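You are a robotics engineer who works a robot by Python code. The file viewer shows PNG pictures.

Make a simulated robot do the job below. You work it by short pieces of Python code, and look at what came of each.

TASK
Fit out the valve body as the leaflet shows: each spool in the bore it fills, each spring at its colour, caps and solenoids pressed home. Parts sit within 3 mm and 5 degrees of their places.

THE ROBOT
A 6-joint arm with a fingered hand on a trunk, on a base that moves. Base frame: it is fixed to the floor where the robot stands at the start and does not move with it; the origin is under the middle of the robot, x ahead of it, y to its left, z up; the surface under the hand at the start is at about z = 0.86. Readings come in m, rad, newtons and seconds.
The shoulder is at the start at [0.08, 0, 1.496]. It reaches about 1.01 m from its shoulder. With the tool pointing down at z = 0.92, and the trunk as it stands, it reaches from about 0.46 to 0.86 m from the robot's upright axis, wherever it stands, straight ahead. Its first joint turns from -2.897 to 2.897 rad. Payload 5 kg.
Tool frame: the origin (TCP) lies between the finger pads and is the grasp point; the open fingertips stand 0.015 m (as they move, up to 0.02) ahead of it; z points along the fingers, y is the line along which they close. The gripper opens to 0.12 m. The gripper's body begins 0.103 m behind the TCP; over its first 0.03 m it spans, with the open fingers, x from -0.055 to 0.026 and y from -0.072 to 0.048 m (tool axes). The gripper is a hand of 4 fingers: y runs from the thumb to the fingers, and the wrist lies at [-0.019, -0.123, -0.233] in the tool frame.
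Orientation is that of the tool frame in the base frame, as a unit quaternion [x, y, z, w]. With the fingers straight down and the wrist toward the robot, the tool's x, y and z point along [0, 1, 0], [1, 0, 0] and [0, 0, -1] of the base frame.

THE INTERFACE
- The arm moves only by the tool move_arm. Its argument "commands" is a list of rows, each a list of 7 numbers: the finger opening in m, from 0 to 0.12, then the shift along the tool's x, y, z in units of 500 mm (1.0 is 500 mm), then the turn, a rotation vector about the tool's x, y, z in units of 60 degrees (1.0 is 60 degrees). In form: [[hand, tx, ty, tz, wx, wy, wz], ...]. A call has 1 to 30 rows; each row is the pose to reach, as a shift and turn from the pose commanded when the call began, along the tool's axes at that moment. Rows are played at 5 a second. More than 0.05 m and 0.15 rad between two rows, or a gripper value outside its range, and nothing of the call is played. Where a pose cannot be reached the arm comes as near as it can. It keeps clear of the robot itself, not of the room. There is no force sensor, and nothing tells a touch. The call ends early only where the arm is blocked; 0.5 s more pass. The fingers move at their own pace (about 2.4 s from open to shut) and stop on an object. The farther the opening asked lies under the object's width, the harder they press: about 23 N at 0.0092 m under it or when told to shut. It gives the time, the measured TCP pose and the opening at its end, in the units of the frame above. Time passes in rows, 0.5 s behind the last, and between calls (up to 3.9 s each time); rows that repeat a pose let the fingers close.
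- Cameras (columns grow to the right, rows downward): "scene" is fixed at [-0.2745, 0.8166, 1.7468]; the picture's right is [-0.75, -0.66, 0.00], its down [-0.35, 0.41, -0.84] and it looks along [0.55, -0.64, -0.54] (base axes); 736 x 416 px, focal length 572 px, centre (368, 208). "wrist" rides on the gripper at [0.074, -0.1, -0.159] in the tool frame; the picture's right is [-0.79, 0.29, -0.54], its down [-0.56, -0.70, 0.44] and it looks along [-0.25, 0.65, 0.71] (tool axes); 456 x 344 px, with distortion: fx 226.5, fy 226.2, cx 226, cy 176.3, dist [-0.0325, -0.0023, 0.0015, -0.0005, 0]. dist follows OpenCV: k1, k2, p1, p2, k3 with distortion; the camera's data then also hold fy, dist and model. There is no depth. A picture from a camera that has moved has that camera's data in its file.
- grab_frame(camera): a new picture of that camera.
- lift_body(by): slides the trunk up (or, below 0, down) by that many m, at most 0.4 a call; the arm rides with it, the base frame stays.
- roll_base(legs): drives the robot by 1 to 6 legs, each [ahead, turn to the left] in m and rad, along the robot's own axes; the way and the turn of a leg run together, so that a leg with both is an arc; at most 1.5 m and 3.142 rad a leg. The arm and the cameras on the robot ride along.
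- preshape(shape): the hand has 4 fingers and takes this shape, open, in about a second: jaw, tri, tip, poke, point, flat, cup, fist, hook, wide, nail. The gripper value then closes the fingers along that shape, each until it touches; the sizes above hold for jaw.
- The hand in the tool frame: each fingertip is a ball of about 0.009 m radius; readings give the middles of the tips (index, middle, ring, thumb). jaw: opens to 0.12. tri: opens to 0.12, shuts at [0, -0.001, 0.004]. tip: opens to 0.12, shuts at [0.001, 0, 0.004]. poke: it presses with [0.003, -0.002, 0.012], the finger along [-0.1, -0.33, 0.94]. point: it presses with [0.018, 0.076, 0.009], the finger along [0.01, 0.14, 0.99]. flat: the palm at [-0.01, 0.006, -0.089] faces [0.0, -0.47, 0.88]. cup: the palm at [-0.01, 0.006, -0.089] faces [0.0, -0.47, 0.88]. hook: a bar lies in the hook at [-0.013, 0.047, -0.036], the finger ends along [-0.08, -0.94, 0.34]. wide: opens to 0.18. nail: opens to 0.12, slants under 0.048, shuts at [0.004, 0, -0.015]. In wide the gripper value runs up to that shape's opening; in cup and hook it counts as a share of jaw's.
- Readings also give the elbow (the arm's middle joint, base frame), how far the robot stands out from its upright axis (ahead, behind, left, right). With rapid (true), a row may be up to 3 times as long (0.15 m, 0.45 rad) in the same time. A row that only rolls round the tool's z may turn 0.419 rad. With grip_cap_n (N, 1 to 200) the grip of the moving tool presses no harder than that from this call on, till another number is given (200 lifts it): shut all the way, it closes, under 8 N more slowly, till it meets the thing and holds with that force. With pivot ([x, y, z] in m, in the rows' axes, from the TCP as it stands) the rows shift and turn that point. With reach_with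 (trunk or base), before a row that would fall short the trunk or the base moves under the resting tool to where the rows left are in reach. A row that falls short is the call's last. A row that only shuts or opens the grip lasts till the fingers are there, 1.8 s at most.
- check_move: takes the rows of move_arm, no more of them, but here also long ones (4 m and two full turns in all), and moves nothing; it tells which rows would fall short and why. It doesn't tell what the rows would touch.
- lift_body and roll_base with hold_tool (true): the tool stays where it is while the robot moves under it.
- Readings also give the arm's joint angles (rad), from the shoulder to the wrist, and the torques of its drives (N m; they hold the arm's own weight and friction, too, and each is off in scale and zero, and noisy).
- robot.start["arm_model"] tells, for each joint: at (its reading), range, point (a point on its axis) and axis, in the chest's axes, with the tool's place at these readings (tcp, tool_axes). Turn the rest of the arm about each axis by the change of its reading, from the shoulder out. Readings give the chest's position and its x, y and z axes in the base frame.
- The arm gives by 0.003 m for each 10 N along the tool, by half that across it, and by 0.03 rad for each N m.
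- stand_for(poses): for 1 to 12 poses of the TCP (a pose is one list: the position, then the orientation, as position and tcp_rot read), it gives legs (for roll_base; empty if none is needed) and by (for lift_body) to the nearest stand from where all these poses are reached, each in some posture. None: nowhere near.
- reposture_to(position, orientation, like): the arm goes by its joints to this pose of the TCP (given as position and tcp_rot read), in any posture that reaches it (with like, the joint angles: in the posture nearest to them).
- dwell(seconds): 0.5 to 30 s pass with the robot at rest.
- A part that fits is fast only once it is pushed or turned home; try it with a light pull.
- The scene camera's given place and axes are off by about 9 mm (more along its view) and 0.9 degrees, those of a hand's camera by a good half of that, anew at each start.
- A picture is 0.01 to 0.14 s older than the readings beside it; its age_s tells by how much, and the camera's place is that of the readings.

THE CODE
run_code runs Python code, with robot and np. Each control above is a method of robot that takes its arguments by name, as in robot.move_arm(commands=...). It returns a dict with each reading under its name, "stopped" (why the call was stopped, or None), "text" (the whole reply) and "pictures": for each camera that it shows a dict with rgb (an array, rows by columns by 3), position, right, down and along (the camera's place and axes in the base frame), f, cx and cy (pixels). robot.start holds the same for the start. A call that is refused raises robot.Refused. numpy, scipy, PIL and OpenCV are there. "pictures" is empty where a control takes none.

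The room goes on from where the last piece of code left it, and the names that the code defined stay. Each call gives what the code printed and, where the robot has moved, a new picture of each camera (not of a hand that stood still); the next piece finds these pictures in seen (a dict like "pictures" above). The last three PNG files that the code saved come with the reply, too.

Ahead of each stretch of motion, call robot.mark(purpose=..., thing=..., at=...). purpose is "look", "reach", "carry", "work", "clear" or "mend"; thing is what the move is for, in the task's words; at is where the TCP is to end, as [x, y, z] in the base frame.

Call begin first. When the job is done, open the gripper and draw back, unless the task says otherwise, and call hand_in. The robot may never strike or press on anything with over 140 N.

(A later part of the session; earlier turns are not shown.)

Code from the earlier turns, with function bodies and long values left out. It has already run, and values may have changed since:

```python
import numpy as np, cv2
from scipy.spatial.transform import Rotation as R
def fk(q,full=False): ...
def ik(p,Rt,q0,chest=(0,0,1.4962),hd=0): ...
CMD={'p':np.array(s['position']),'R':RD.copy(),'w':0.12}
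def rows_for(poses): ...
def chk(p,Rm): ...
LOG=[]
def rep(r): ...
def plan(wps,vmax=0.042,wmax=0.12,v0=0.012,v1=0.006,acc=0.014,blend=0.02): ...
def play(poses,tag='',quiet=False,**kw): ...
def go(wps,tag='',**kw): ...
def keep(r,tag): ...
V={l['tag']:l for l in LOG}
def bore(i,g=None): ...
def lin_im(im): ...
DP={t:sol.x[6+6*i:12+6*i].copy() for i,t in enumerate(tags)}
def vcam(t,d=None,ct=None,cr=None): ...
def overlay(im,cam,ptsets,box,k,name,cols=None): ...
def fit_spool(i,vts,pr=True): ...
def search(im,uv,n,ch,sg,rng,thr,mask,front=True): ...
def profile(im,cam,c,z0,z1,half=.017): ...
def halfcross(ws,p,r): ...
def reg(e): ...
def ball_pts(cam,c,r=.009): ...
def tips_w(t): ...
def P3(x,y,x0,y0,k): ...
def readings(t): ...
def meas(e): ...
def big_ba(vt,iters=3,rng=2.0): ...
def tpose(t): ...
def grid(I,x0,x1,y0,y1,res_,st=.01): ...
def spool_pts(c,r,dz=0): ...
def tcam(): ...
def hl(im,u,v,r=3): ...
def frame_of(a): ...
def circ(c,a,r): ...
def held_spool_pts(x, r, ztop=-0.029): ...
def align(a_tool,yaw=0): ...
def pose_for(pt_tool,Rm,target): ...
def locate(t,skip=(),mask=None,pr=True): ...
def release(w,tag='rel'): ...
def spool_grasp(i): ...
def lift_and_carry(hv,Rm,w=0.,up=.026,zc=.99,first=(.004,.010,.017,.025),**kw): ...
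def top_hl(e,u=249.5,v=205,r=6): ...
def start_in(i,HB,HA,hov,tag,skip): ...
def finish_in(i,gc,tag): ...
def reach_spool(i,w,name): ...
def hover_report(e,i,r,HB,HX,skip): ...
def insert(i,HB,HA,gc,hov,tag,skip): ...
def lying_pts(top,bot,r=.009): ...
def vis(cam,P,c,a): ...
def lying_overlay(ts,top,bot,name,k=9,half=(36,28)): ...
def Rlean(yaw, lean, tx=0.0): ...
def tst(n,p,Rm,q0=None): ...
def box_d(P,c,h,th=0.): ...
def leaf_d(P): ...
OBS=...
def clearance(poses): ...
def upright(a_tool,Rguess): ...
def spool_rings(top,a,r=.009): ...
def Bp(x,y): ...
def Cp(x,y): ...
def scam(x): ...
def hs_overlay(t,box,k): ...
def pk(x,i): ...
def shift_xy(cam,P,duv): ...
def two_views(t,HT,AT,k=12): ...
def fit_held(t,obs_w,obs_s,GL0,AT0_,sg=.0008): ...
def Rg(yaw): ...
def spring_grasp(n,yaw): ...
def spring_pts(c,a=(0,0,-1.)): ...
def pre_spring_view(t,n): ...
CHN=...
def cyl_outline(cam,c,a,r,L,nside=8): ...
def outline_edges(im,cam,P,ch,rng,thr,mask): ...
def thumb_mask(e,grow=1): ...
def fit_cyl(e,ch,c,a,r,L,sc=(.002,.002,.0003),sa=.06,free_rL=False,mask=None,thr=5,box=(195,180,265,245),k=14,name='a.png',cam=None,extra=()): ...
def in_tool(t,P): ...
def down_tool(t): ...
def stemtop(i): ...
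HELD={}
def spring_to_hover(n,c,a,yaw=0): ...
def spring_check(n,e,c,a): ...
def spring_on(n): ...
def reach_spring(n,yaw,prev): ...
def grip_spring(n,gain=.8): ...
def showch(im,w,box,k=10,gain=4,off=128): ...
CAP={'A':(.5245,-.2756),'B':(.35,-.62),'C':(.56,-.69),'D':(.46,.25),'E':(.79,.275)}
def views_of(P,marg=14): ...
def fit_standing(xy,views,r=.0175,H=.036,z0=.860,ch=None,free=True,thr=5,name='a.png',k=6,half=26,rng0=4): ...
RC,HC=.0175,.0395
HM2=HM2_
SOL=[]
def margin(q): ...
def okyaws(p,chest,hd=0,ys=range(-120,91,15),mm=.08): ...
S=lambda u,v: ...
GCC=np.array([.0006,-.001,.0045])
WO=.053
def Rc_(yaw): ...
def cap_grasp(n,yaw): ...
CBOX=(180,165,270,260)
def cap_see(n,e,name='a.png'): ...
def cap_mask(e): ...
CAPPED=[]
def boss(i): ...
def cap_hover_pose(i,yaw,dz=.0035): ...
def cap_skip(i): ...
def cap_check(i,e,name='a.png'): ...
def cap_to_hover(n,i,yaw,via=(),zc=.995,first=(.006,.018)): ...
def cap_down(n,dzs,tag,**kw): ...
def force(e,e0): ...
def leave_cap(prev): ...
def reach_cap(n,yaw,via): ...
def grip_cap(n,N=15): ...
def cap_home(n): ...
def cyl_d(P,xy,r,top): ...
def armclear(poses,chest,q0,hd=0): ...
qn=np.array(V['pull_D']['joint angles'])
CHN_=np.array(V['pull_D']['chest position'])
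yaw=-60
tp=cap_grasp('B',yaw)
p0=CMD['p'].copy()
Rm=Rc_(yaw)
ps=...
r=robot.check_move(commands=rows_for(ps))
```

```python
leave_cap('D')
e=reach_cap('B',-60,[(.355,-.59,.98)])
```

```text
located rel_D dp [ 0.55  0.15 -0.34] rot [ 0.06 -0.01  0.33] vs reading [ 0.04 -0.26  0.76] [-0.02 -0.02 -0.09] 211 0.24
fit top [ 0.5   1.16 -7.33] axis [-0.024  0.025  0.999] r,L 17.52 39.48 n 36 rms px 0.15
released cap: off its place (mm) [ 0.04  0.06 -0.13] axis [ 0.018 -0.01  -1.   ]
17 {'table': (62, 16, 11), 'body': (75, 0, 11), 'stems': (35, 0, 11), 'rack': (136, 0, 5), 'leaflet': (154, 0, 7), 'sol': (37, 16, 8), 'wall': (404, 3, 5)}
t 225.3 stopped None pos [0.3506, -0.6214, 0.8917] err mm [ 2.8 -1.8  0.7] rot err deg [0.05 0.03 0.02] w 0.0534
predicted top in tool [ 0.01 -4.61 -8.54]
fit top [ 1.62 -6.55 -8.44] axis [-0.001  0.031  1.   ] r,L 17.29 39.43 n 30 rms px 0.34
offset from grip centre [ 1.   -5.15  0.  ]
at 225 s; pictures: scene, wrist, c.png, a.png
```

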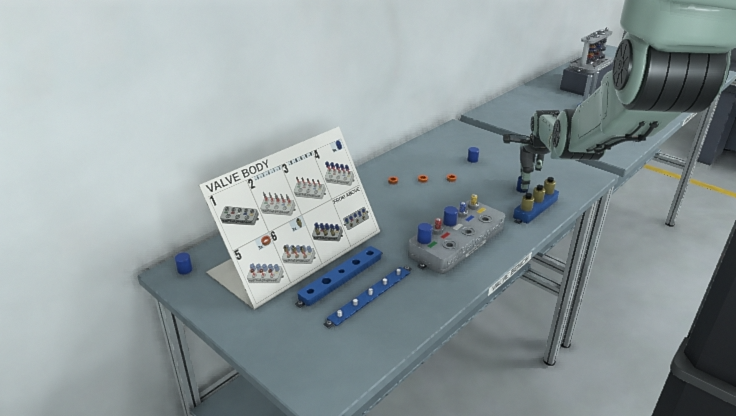

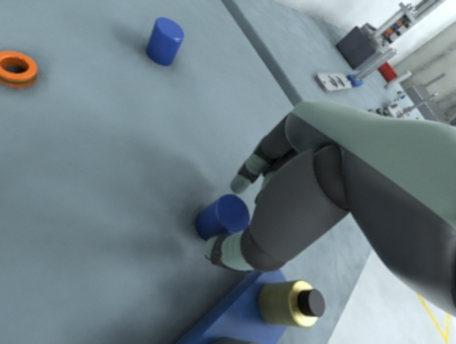

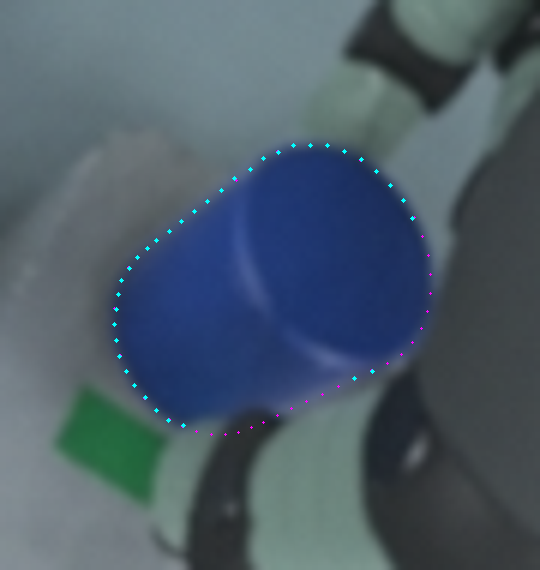

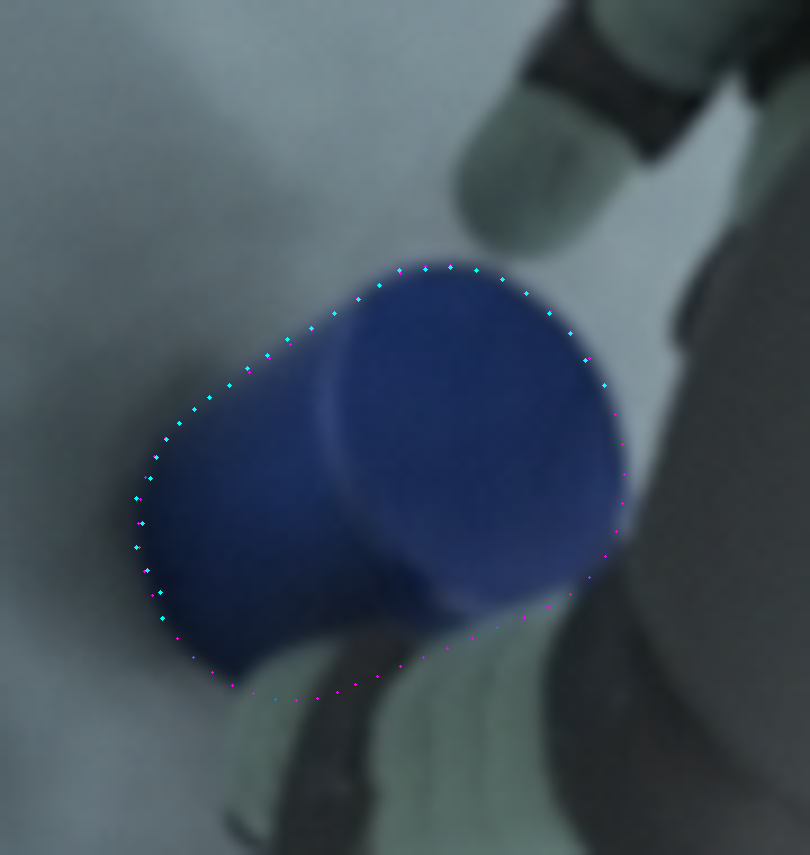

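```python
CAP['B']=(tpose('pre_B')[0]+tpose('pre_B')[1]@HELD['c'])[:2]; print(CAP['B'])
HELD['dx'][1]*=1.75
if grip_cap('B'): e=cap_to_hover('B',4,-25)
```

```text
[ 0.348  -0.6153]
t 227.5 stopped None pos [0.3479, -0.6162, 0.891] err mm [ 1.7 -0.9 -0.1] rot err deg [0.03 0.14 0.16] w 0.0329
[[0.0009, 0.024, 0.0051], [-0.0003, -0.0248, 0.0037]]
fit top [ 1.55  0.03 -8.32] axis [0.003 0.023 1.   ] r,L 17.46 39.5 n 29 rms px 0.3
t 230.9 stopped None pos [0.3721, -0.3702, 0.9521] err mm [ 0.6  0.2 -0.2] rot err deg [-0.16 -0.14  0.25] w 0.0326
[0.0003, 0.0246, 0.0037] [-0.0003, -0.0248, 0.0037]
located hov_B dp [ 0.81  0.23 -0.33] rot [-0.15 -0.13  0.16] vs reading [0.45 0.79 0.33] [ 0.01 -0.01 -0.03] 208 0.21
fit top [ 1.4   0.26 -8.36] axis [0.002 0.009 1.   ] r,L 17.52 39.52 n 34 rms px 0.2
bottom - boss top [ 0.73 -0.37  3.21] tilt [-0.01   0.003 -1.   ] torques [-1.33, 19.32, -0.05, 11.16, 0.82, 1.22, -0.37]
at 231 s; pictures: scene, wrist, c.png, a.png
```

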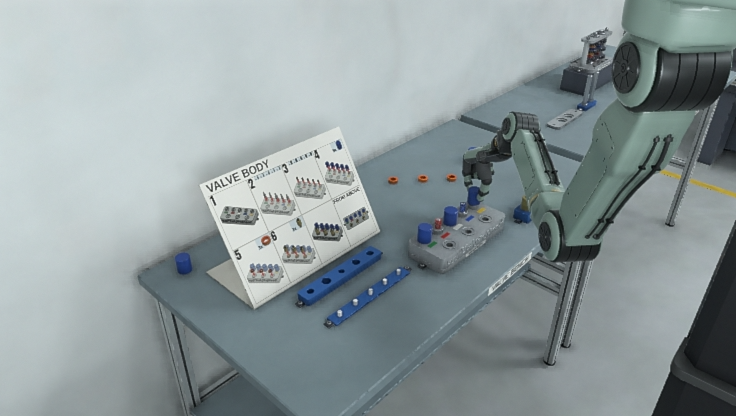

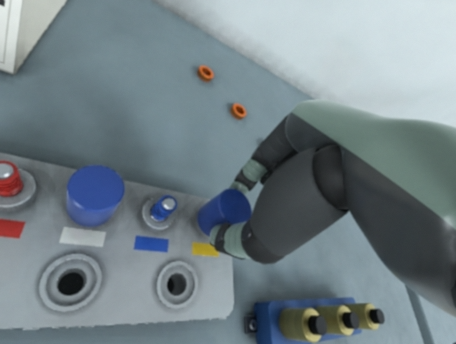

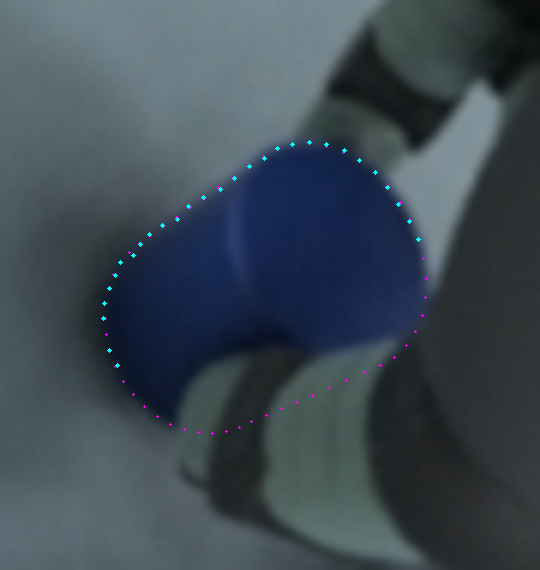

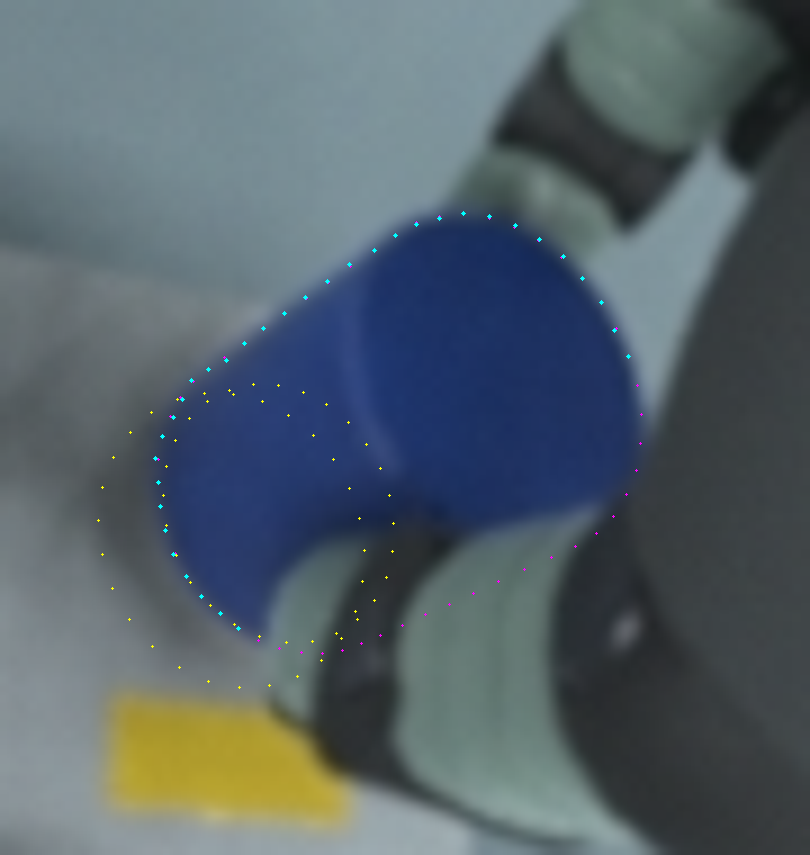

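```python
print(cap_home('B'))
```

```text
t 232.2 stopped None pos [0.3708, -0.37, 0.9416] err mm [ 0.3 -0.1  0.8] rot err deg [ 0.16 -0.09  0.25] w 0.0326
[0.0003, 0.0246, 0.0037] [-0.0003, -0.0248, 0.0037]
located on_B dp [0.73 0.01 0.31] rot [ 0.1  -0.11  0.18] vs reading [ 0.57  0.65 -0.4 ] [-0.01 -0.02 -0.04] 210 0.21
fit top [ 1.35  0.58 -8.37] axis [ 0. -0.  1.] r,L 17.48 39.5 n 34 rms px 0.18
bottom - boss top [-0.14 -0.25 -7.69] tilt [-0.007  0.004 -1.   ] torques [-1.2, 18.31, 0.02, 10.85, 0.82, 1.14, -0.37]
slip [-0.05  0.31 -0.01]
t 233.2 stopped None pos [0.3727, -0.3705, 0.9346] err mm [ 2.2 -0.6  7.3] rot err deg [-0.17 -0.43 -0.  ] w 0.0335
[0.0003, 0.0246, 0.0037] [-0.0003, -0.0248, 0.0037]
located press_B dp [ 1.06 -0.58  8.23] rot [-0.15 -0.44  0.11] vs reading [-0.34  0.25  1.2 ] [0.   0.   0.03] 203 0.22
fit top [ 1.19  1.22 -8.45] axis [ 0.001 -0.003  1.   ] r,L 17.56 39.53 n 32 rms px 0.2
bottom - boss top [  0.81  -1.34 -13.17] tilt [-0.004  0.001 -1.   ] torques [-1.41, 13.01, -0.02, 4.99, 0.07, 0.24, -0.61]
slip [-0.21  0.95 -0.09]
press force [-4.4  3.1 14.6]
t 234.0 stopped None pos [0.3721, -0.3689, 0.9371] err mm [ 1.6  1.  -3.2] rot err deg [-0.06  0.04  0.09] w 0.0326
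[0.0003, 0.0246, 0.0037] [-0.0003, -0.0248, 0.0037]
located pull_B dp [ 1.14 -0.36 -2.63] rot [ 0.02 -0.04  0.12] vs reading [-0.07 -0.24  0.51] [ 0.01 -0.02 -0.  ] 207 0.27
fit top [ 1.48  0.47 -8.37] axis [0.001 0.001 1.   ] r,L 17.5 39.5 n 34 rms px 0.19
bottom - boss top [  0.25  -0.49 -11.13] tilt [-0.007  0.003 -1.   ] torques [-1.67, 20.03, 0.13, 12.32, 0.92, 1.0, -0.29]
slip [ 0.08  0.21 -0.01]
pull force [ 0.7 -1.3 -4.1]
True
at 234 s; pictures: scene, wrist, a.png
```

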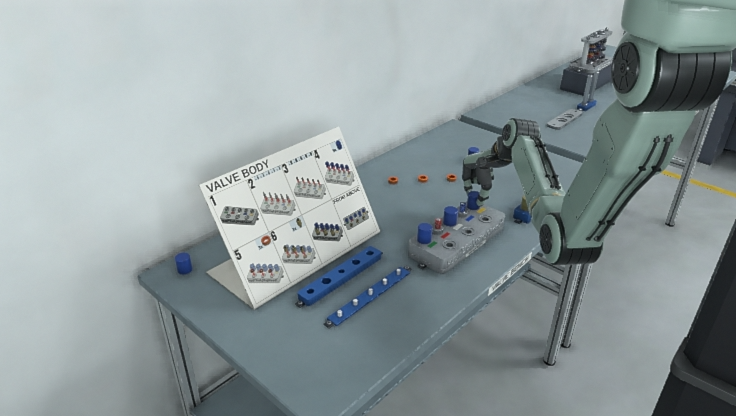

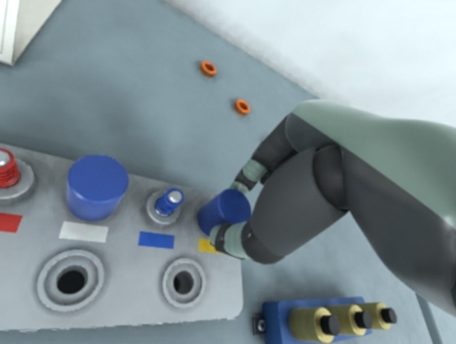

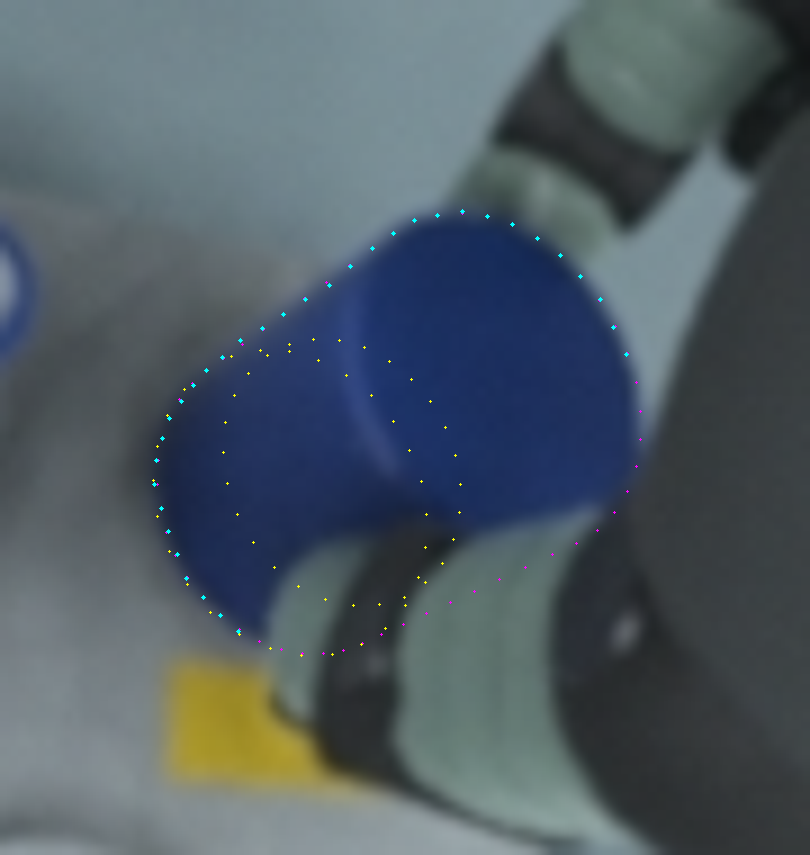

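```python
CAPPED.append(4)
xc=fit_standing(CAP['C'],['pre_B','grip_B','look1','look3','S:pre_green','S:pre_B'],r=RC,H=HC,free=False,name=None); CAP['C']=xc[:2]
HM2_=HM2.copy(); HM2=np.zeros_like(HM2)
xe=fit_standing(CAP['E'],['pre_D','grip_D','S:start','S:pre_B'],r=RC,H=HC,free=False,name='a.png',half=22,k=7); CAP['E']=xe[:2]
HM2=HM2_
cp=vcam('pre_D'); im=V['pre_D']['pictures']['wrist']['rgb']
ys=np.linspace(.1,.37,28); overlay(im,cp,[np.c_[.852+(ys-.28)*.055,ys,0*ys+.86]],(220,30,340,130),9,'b.png')
ch=np.array([e['chest position'] for e in LOG[-60:] if 'chest position' in e]); print(ch.mean(0),ch.std(0))
hd=np.array([np.arctan2(e['chest axes'][0][1],e['chest axes'][0][0]) for e in LOG[-60:] if 'chest axes' in e]); print(hd.mean(),hd.std())
print([ (e['tag'],e['chest position'],e['robot x, y, heading']) for e in LOG[:5]])
```

```text
xy [ 0.5647 -0.6822] r,H [17.04 39.5 ] view shifts [[0.6, 0.1], [0.0, -0.4], [0.7, 0.2], [0.6, -0.1], [0.1, 0.4], [0.1, 0.3]]
xy [0.7878 0.2813] r,H [17.02 39.52] view shifts [[-0.2, 0.2], [0.2, 0.1], [-0.1, 0.1], [-0.1, 0.1]]
[-0.1716 -0.0006  1.4957] [0.0006 0.0007 0.0005]
0.0012966659395451789 1.7950521294466828e-05
Traceback (most recent call last):
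  File "code121", line 10, in <module>
    print([ (e['tag'],e['chest position'],e['robot x, y, heading']) for e in LOG[:5]])
                      ~^^^^^^^^^^^^^^^^^^
KeyError: 'chest position'
at 234 s; pictures: a.png, b.png
```

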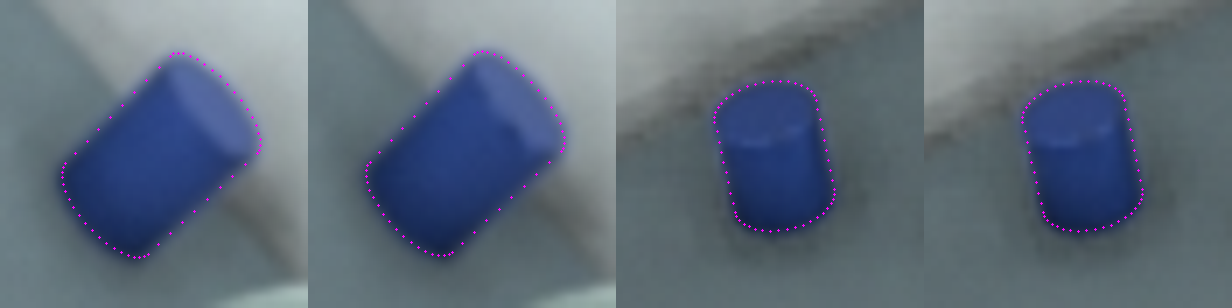

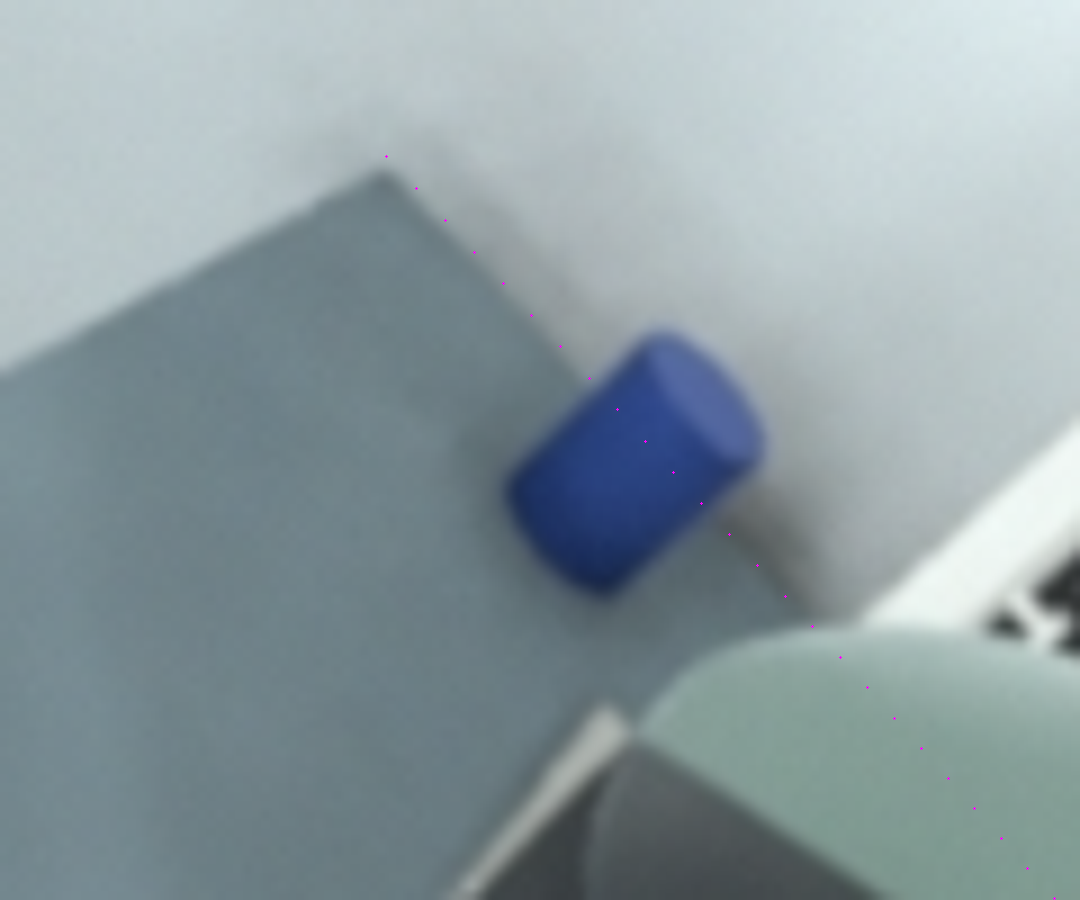

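```python
CHEST_=np.array([-.1716,-.0006,1.4957]); HD=.0013
ROLL=.19; DZ=.15; CH1=CHEST_+[ROLL,0,0]; CH1d=CH1-[0,0,DZ]
saved=dict(CMD)
def simplan(start,wps,**kw):
    sv=dict(CMD); CMD.update(p=np.array(start[0],float),R=start[1],w=start[2]); ps=plan(wps,**kw); CMD.update(sv); return ps
def emul(p,Rm,chest):  # ask the robot about the same pose relative to its chest
    return chk(np.array(p)-chest+CHEST_,Rm).split('\n')[0][:200]
qn=np.array(V['pull_B']['joint angles'])
yC=-56; gC=cap_grasp('C',yC); RmC=Rc_(yC); upC=gC+[-ROLL,0,DZ+.05]
ps=plan([(np.r_[CMD['p'][:2],.985],CMD['R'],.05),(upC,RmC,WO)],blend=.025); print(len(ps),clearance(ps)); o=armclear(ps,CHEST_,qn); print(o)
ps=simplan((gC+[0,0,.05],RmC,WO),[(gC,RmC,WO)]); o=armclear(ps,CH1d,o[-1]); print(o); print(emul(gC,RmC,CH1d))
for i,yaw in((3,-20),(3,-30),(1,-10),(1,-20)):
    hv=np.r_[bore(i)[:2],.951]; ps=simplan((gC+[0,0,DZ],RmC,0),[(hv+[0,0,.05],Rc_(yaw),0),(hv-[0,0,.025],Rc_(yaw),0)])
    print(i,yaw,armclear(ps,CH1,o[-1]),emul(hv+[0,0,.05],Rc_(yaw),CH1),emul(hv-[0,0,.025],Rc_(yaw),CH1))
for yE in(-40,-45,-50,-55,-60):
    gE=cap_grasp('E',yE); RmE=Rc_(yE); ps=[(gE+[0,0,dz],RmE,WO) for dz in(.05,.025,0)]
    q0=np.array([-.5,.8,0,.6,0,-.7,0]); print(yE,clearance(ps),armclear(ps,CH1d,q0))
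```

```text
12 {'table': (123, 0, 11), 'body': (76, 0, 11), 'stems': (36, 0, 11), 'rack': (297, 0, 0), 'leaflet': (272, 0, 5), 'sol': (115, 0, 12), 'wall': (388, 11, 5)}
({'leaflet': (379, 0, 'fore'), 'sol': (228, 0, 'fore'), 'stems': (206, 0, 'fore'), 'wall': (454, 11, 'fore'), 'table': (237, 1, 'upper')}, 'joint margin', (np.float64(0.62), 2), 'ik err', np.float64(0.0), array([ 1.  ,  1.04,  0.  ,  0.67,  0.01, -1.09, -0.02]))
({'leaflet': (306, 0, 'upper'), 'sol': (189, 3, 'fore'), 'stems': (156, 0, 'upper'), 'wall': (264, 0, 'fore'), 'table': (212, 3, 'fore')}, 'joint margin', (np.float64(0.44), 3), 'ik err', np.float64(0.0), array([ 1.  ,  1.06,  0.  ,  0.47,  0.01, -0.91, -0.03]))
every row is in reach
3 -20 ({'leaflet': (339, 3, 'upper'), 'sol': (231, 14, 'fore'), 'stems': (175, 6, 'upper'), 'wall': (271, 0, 'fore'), 'table': (167, 9, 'upper')}, 'joint margin', (np.float64(0.37), 10), 'ik err', np.float64(0.0), array([ 1.07, -0.09,  0.  ,  2.  ,  0.39, -1.43, -0.68])) every row is in reach every row is in reach
3 -30 ({'leaflet': (336, 4, 'upper'), 'sol': (243, 14, 'fore'), 'stems': (173, 6, 'upper'), 'wall': (271, 0, 'fore'), 'table': (166, 9, 'upper')}, 'joint margin', (np.float64(0.4), 11), 'ik err', np.float64(0.0), array([ 1.02, -0.13,  0.  ,  2.04,  0.29, -1.36, -0.48])) every row is in reach every row is in reach
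1 -10 ({'leaflet': (326, 16, 'fore'), 'sol': (256, 4, 'fore'), 'stems': (170, 6, 'upper'), 'wall': (270, 0, 'fore'), 'table': (166, 9, 'upper')}, 'joint margin', (np.float64(0.26), 13), 'ik err', np.float64(0.0), array([ 0.9 , -0.27,  0.  ,  2.16,  0.4 , -1.42, -0.69])) every row is in reach every row is in reach
1 -20 ({'leaflet': (322, 16, 'fore'), 'sol': (258, 4, 'fore'), 'stems': (169, 6, 'upper'), 'wall': (270, 0, 'fore'), 'table': (165, 9, 'upper')}, 'joint margin', (np.float64(0.23), 13), 'ik err', np.float64(0.0), array([ 0.84, -0.31,  0.  ,  2.19,  0.29, -1.33, -0.48])) every row is in reach every row is in reach
-40 {'table': (62, 2, 11), 'body': (510, 2, 4), 'stems': (526, 2, 4), 'rack': (276, 2, 8), 'leaflet': (16, 0, 10), 'sol': (855, 2, 4), 'wall': (22, 0, 5)} ({'leaflet': (16, 2, 'fore'), 'sol': (549, 2, 'upper'), 'stems': (271, 2, 'upper'), 'wall': (113, 0, 'fore'), 'table': (180, 2, 'upper')}, 'joint margin', (np.float64(0.4), 0), 'ik err', np.float64(0.0), array([-0.52,  0.88,  0.  ,  0.84, -0.58, -1.5 ,  1.2 ]))
-45 {'table': (62, 2, 11), 'body': (509, 2, 6), 'stems': (525, 2, 4), 'rack': (275, 2, 8), 'leaflet': (21, 0, 10), 'sol': (854, 2, 4), 'wall': (24, 0, 5)} ({'leaflet': (19, 2, 'fore'), 'sol': (553, 2, 'upper'), 'stems': (282, 2, 'upper'), 'wall': (108, 0, 'fore'), 'table': (194, 2, 'upper')}, 'joint margin', (np.float64(0.38), 0), 'ik err', np.float64(0.0), array([-0.53,  0.92,  0.  ,  0.76, -0.59, -1.51,  1.3 ]))
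-50 {'table': (62, 2, 11), 'body': (506, 2, 6), 'stems': (525, 2, 4), 'rack': (274, 2, 8), 'leaflet': (25, 0, 10), 'sol': (853, 2, 6), 'wall': (25, 0, 5)} ({'leaflet': (23, 2, 'fore'), 'sol': (558, 0, 'upper'), 'stems': (295, 1, 'upper'), 'wall': (102, 0, 'fore'), 'table': (210, 1, 'upper')}, 'joint margin', (np.float64(0.36), 0), 'ik err', np.float64(0.0), array([-0.54,  0.97,  0.  ,  0.66, -0.61, -1.53,  1.4 ]))
-55 {'table': (62, 2, 11), 'body': (504, 2, 6), 'stems': (524, 2, 6), 'rack': (273, 2, 12), 'leaflet': (30, 0, 10), 'sol': (851, 2, 6), 'wall': (27, 0, 5)} ({'leaflet': (28, 2, 'fore'), 'sol': (562, 0, 'upper'), 'stems': (308, 0, 'upper'), 'wall': (95, 0, 'fore'), 'table': (212, 2, 'fore')}, 'joint margin', (np.float64(0.35), 0), 'ik err', np.float64(0.0), array([-0.54,  1.03,  0.  ,  0.54, -0.61, -1.52,  1.52]))
-60 {'table': (62, 2, 11), 'body': (501, 2, 6), 'stems': (522, 2, 6), 'rack': (271, 2, 12), 'leaflet': (35, 0, 10), 'sol': (849, 2, 6), 'wall': (30, 0, 5)} ({'leaflet': (33, 2, 'fore'), 'sol': (565, 0, 'upper'), 'stems': (323, 0, 'upper'), 'wall': (88, 0, 'fore'), 'table': (212, 2, 'fore')}, 'joint margin', (np.float64(0.24), 2), 'ik err', np.float64(0.0), array([-0.54,  1.15,  0.  ,  0.27, -0.62, -1.46,  1.67]))
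at 234 s; pictures: scene, wrist
```

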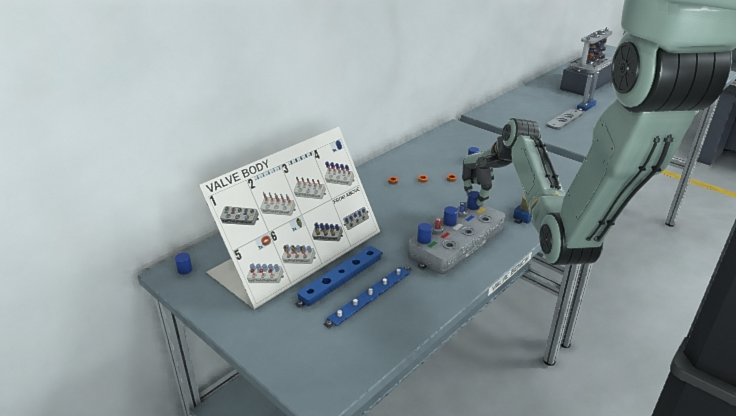

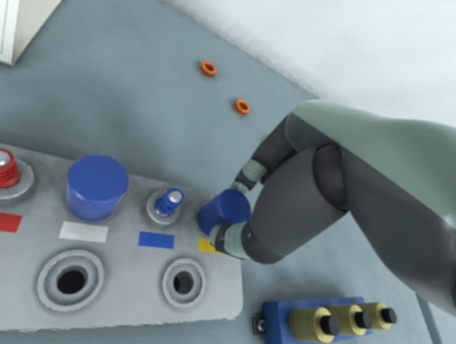

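```python
def ride(r,tag,quiet=False):
    """the body moved: carry the commanded pose along with the chest"""
    global CHEST_,HD
    ch=np.array(r['chest position']); ax=np.array(r['chest axes']); hd=np.arctan2(ax[0][1],ax[0][0])
    Rz=R.from_euler('z',hd-HD).as_matrix(); CMD['p']=ch+Rz@(CMD['p']-CHEST_); CMD['R']=Rz@CMD['R']; CHEST_,HD=ch,hd
    print(tag,'chest',ch,round(hd,4),'stopped',r['stopped']); rep(r); return r
leave_cap('B')
ROLL=.20; gC=cap_grasp('C',yC); upC=gC+[-ROLL,0,DZ+.055]
robot.mark(purpose='reach',thing='cap',at=gC.tolist())
e=go([(np.r_[CMD['p'][:2],.985],CMD['R'],.05),(upC,RmC,WO+.004)],'out_C',blend=.025,v1=.012)
r=ride(robot.roll_base(legs=[[ROLL,0]]),'roll')
if not r['stopped']: r=ride(robot.lift_body(by=-DZ),'lower')
```

```text
located rel_B dp [ 1.07 -0.17 -0.21] rot [-0.02 -0.06  0.14] vs reading [ 0.37 -0.01  0.34] [-0.01 -0.    0.04] 204 0.22
fit top [ 1.67 -0.05 -6.3 ] axis [-0.004  0.015  1.   ] r,L 17.46 39.48 n 35 rms px 0.22
released cap: off its place (mm) [ 0.05 -0.02  0.21] axis [ 0.004 -0.008 -1.   ]
t 238.5 stopped None pos [0.3679, -0.6835, 1.096] err mm [2.8 0.5 0. ] rot err deg [ 0.26 -0.21  0.18] w 0.0564
roll chest [ 0.027  -0.0005  1.4964] 0.0006 stopped None
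t 240.6 stopped None pos [0.5668, -0.6826, 1.0947] err mm [ 3.6  1.6 -2. ] rot err deg [ 0.09 -0.02  0.23] w 0.0564
lower chest [ 0.0261 -0.001   1.3452] 0.0005 stopped None
t 242.9 stopped None pos [0.5643, -0.6827, 0.947] err mm [2.1 2.1 1.5] rot err deg [ 0.01 -0.17  0.23] w 0.0564
at 243 s; pictures: scene, wrist, c.png
```

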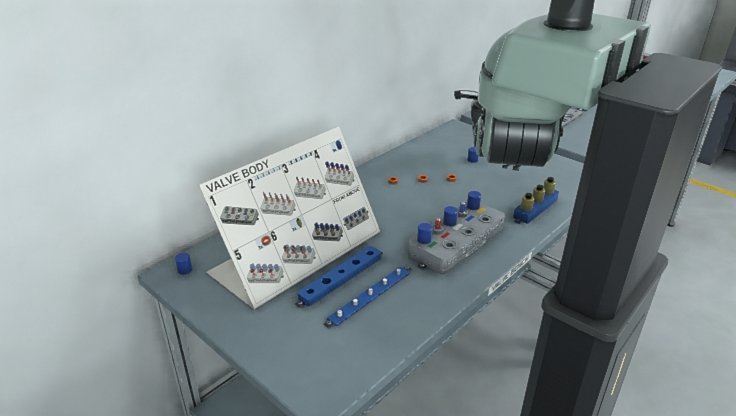

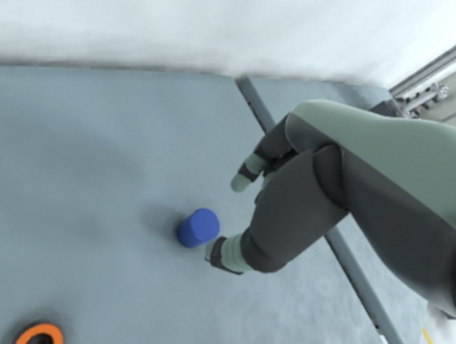

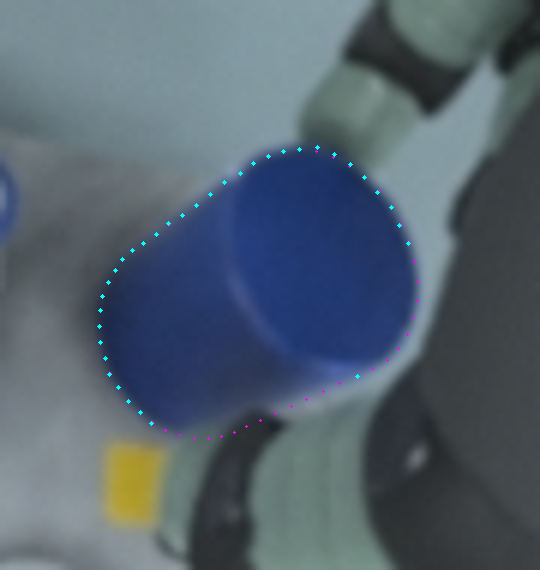

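```python
def over_cap(n,r,yaw,w=WO):
    e=reg(keep(r,'over_'+n)); t=e['tag']; DP[t]=meas(e)[0]; print('DP',(DP[t][:3]*1000).round(1),np.degrees(DP[t][3:]).round(2))
    ct_=in_tool(t,np.r_[CAP[n],.86+HC])
    c,a,_,_=fit_cyl(e,CHN['blue'],ct_,down_tool(t),RC,HC,sa=.003,name='b.png',k=8,box=(165,195,245,260),sc=(.004,.004,.0003),mask=cap_mask(e))
    p_,R_=tpose(t); new=(p_+R_@c)[:2]; print('cap at',new.round(4),'was',CAP[n]); CAP[n]=new
    return pose_for(GCC,Rc_(yaw),np.r_[new,.86+HC-.013])-DP[t][:3]*[.8,.8,.5]
tp=over_cap('C',r,yC); print(tp,CMD['p'])
if np.abs(tp-CMD['p'])[:2].max()<.008:
    e=reg(go([(np.r_[tp[:2],CMD['p'][2]-.02],RmC,WO),(tp,RmC,WO)],'pre_C')); cap_see('C',e)
```

```text
DP [1.6 1.9 1.3] [-0.01 -0.15  0.21]
fit top [ 1.32  1.02 47.26] axis [-0.001  0.029  1.   ] r,L 17.53 39.5 n 51 rms px 0.31
cap at [ 0.5648 -0.6818] was [ 0.5647 -0.6822]
[ 0.5637 -0.6846  0.8903] [ 0.5622 -0.6848  0.9455]
t 244.0 stopped None pos [0.5662, -0.6816, 0.8907] err mm [2.5 3.  0.4] rot err deg [ 0.12 -0.13  0.19] w 0.0525
predicted top in tool [-0.76 -0.89 -9.11]
fit top [-0.31 -0.81 -9.05] axis [-0.004  0.03   1.   ] r,L 17.44 39.42 n 34 rms px 0.34
offset from grip centre [-0.96  0.58  0.  ]
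at 244 s; pictures: scene, wrist, b.png, a.png
```

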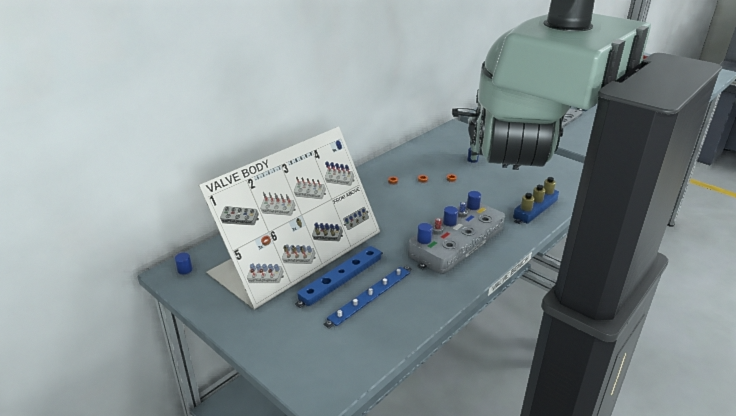

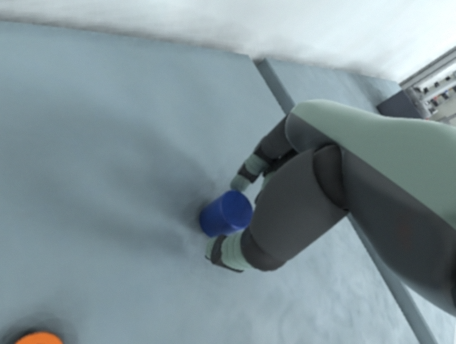

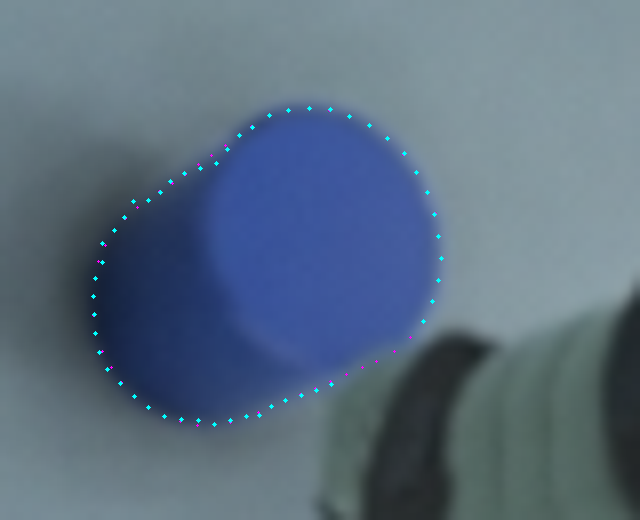

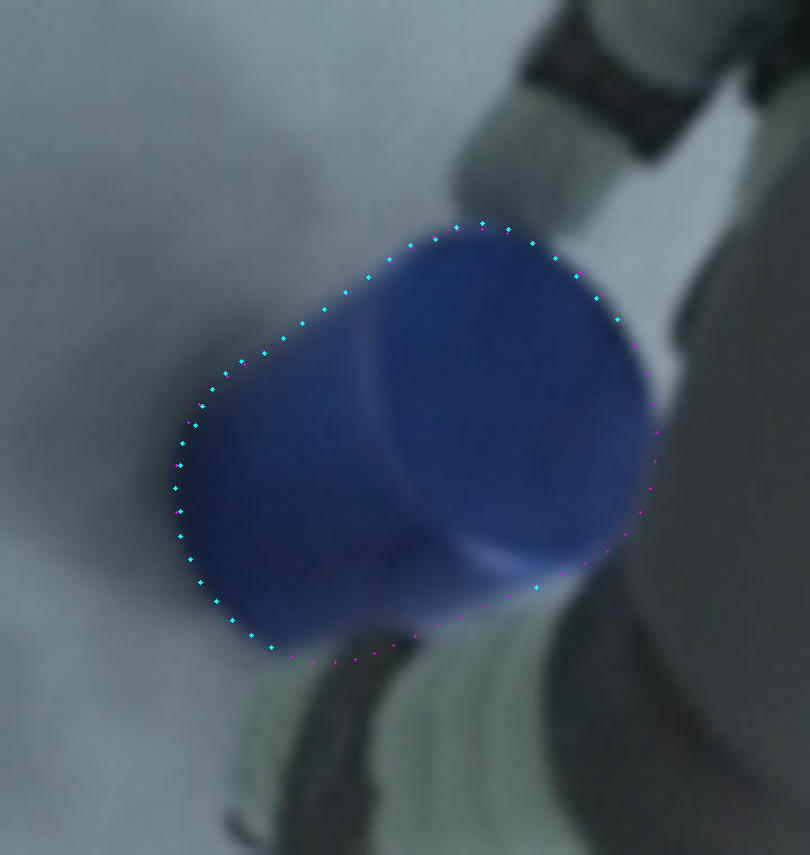

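```python
def cap_carry(n,i,yaw,via=(),zc=1.0):
    hv,Rm=cap_hover_pose(i,yaw)
    poses=plan(list(via)+[(np.r_[hv[:2],zc+.008],Rm,0.),(hv,Rm,0.)],blend=.022,v0=.012,acc=.009,v1=.004)
    print(len(poses),clearance(poses)); t=robot.check_move(commands=rows_for(poses[:30]))['text'].split('\n')[0]; print(t)
    if 'every row' not in t: return None
    e=reg(play(poses,'hov_'+n)); c2,a2,d=cap_check(i,e); HELD.update(c=c2,a=a2,yaw=yaw,i=i); return e
if grip_cap('C'):
    robot.mark(purpose='carry',thing='cap onto its bore',at=[.374,-.315,.936])
    r=ride(robot.lift_body(by=DZ),'raise')
    e=cap_carry('C',3,-15)
```

```text
t 245.7 stopped None pos [0.5662, -0.6815, 0.8906] err mm [2.5 3.1 0.3] rot err deg [ 0.12 -0.13  0.19] w 0.0322
[[0.0006, 0.0229, 0.0047], [0.0004, -0.0261, 0.0032]]
fit top [ 0.23 -2.04 -8.95] axis [-0.019  0.039  0.999] r,L 17.45 39.47 n 32 rms px 0.28
raise chest [0.0264 0.0005 1.4961] 0.0005 stopped None
t 248.2 stopped None pos [0.5654, -0.6824, 1.0408] err mm [ 1.4  0.7 -0.4] rot err deg [ 0.12 -0.13  0.19] w 0.0322
16 {'table': (122, 15, 6), 'body': (75, 15, 6), 'stems': (36, 15, 11), 'rack': (264, 15, 5), 'leaflet': (224, 15, 5), 'sol': (157, 15, 12), 'wall': (204, 0, 5)}
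every row is in reach
t 251.7 stopped None pos [0.3768, -0.3164, 0.9504] err mm [ 0.7 -0.6 -1.2] rot err deg [-0.06 -0.1   0.21] w 0.0319
[0.0015, 0.023, 0.0048] [0.0012, -0.0262, 0.0027]
located hov_C dp [-0.46 -0.16 -1.06] rot [-0.06 -0.16  0.16] vs reading [0.32 0.95 0.68] [ 0.    0.01 -0.07] 265 0.21
fit top [-0.18 -1.64 -9.01] axis [0.012 0.026 1.   ] r,L 17.54 39.52 n 32 rms px 0.25
bottom - boss top [-0.05  0.11  2.49] tilt [-0.001  0.032 -0.999] torques [-1.64, 11.19, -0.1, 10.69, 1.2, 0.86, -0.38]
at 252 s; pictures: scene, wrist, c.png, a.png
```

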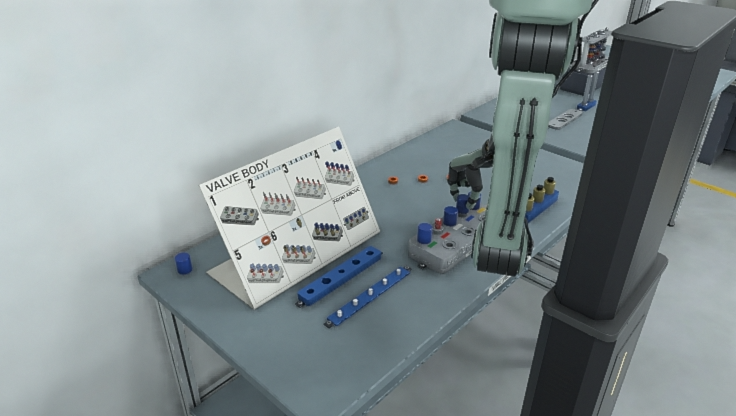

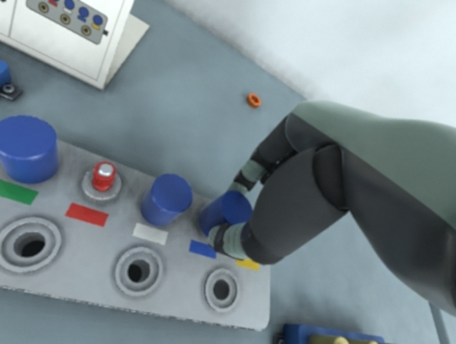

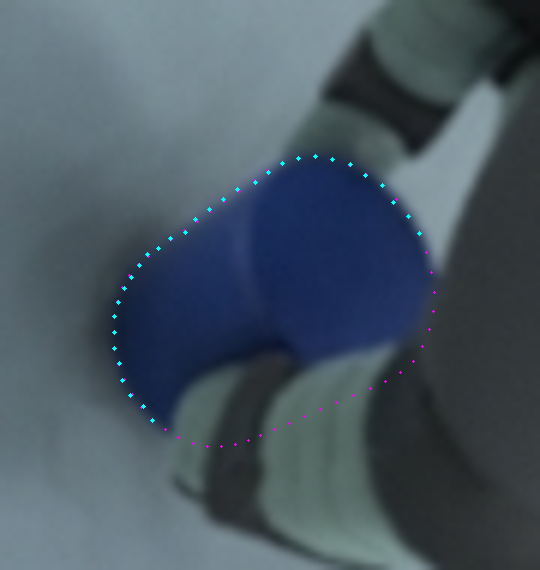

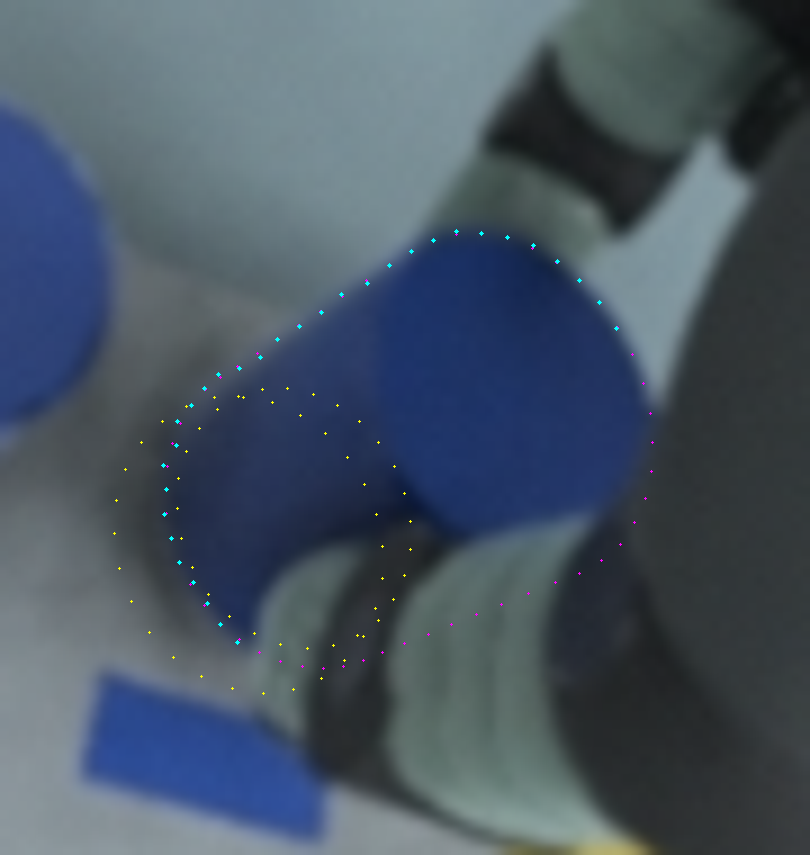

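```python
hb=HELD['c']+HELD['a']*HC; a=np.array([.003,.028,1]); a/=np.linalg.norm(a); HELD.update(a=a,c=hb-a*HC)
def cap_down(n,dzs,tag,**kw):
    i=HELD['i']; c,a=HELD['c'],HELD['a']; Rm=align(a,HELD['yaw']); off=DP['hov_'+n][:3]*[1,1,.6]; t0=pose_for(c+a*HC,Rm,boss(i))-off
    e=reg(play([(t0+[0,0,dz],Rm,0.) for dz in dzs],tag+'_'+n,**kw))
    c2,a2,d=cap_check(i,e); print('slip',((c2-c)*1000).round(2)); return e,d
print(cap_home('C'))
```

```text
t 253.2 stopped None pos [0.3756, -0.3138, 0.9397] err mm [-0.5  1.5 -1. ] rot err deg [ 0.2 -0.1  0.2] w 0.0319
[0.0015, 0.023, 0.0048] [0.0012, -0.0262, 0.0027]
located on_C dp [-0.24  0.98 -0.03] rot [ 0.2  -0.14  0.13] vs reading [0.03 0.41 0.02] [-0.02  0.01 -0.07] 257 0.2
fit top [-0.01 -1.46 -9.  ] axis [-0.016  0.03   0.999] r,L 17.49 39.49 n 25 rms px 0.26
bottom - boss top [ 0.35  0.24 -7.41] tilt [-0.001 -0.015 -1.   ] torques [-1.4, 10.49, -0.23, 10.16, 1.24, 0.74, -0.36]
slip [-0.2   0.25  0.01]
t 254.2 stopped None pos [0.377, -0.3145, 0.9356] err mm [0.9 0.8 8.4] rot err deg [ 0.06 -0.49  0.21] w 0.0329
[0.0013, 0.0234, 0.0038] [0.0005, -0.026, 0.0031]
located press_C dp [-0.17  0.43  7.66] rot [-0.05 -0.49  0.12] vs reading [ 0.23 -0.16 -0.28] [-0.07 -0.01 -0.01] 246 0.22
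fit top [-1.23 -0.26 -9.1 ] axis [0.004 0.02  1.   ] r,L 17.53 39.51 n 22 rms px 0.28
bottom - boss top [  1.28  -1.04 -13.15] tilt [ 0.001  0.002 -1.   ] torques [-2.46, 4.88, -0.07, 4.38, 0.05, -0.46, -0.48]
slip [-1.41  1.44 -0.09]
press force [-2.1 -0.7 14.7]
t 255.0 stopped None pos [0.3765, -0.3141, 0.9382] err mm [ 0.4  1.2 -2. ] rot err deg [ 0.36 -0.12  0.2 ] w 0.0309
[0.0013, 0.0234, 0.0051] [0.0012, -0.0265, 0.0033]
located pull_C dp [ 0.21  0.52 -2.46] rot [ 0.27 -0.09  0.13] vs reading [ 0.06 -0.04 -0.39] [-0.05 -0.   -0.06] 258 0.22
fit top [-0.2  -2.23 -8.92] axis [-0.     0.038  0.999] r,L 17.37 39.47 n 24 rms px 0.25
bottom - boss top [  0.46   0.36 -10.4 ] tilt [ 0.011 -0.001 -1.   ] torques [-1.99, 13.52, 0.06, 13.07, 2.39, 0.84, -0.11]
slip [-0.38 -0.52  0.09]
pull force [-0.9 -1.2 -8. ]
True
at 255 s; pictures: scene, wrist, a.png
```

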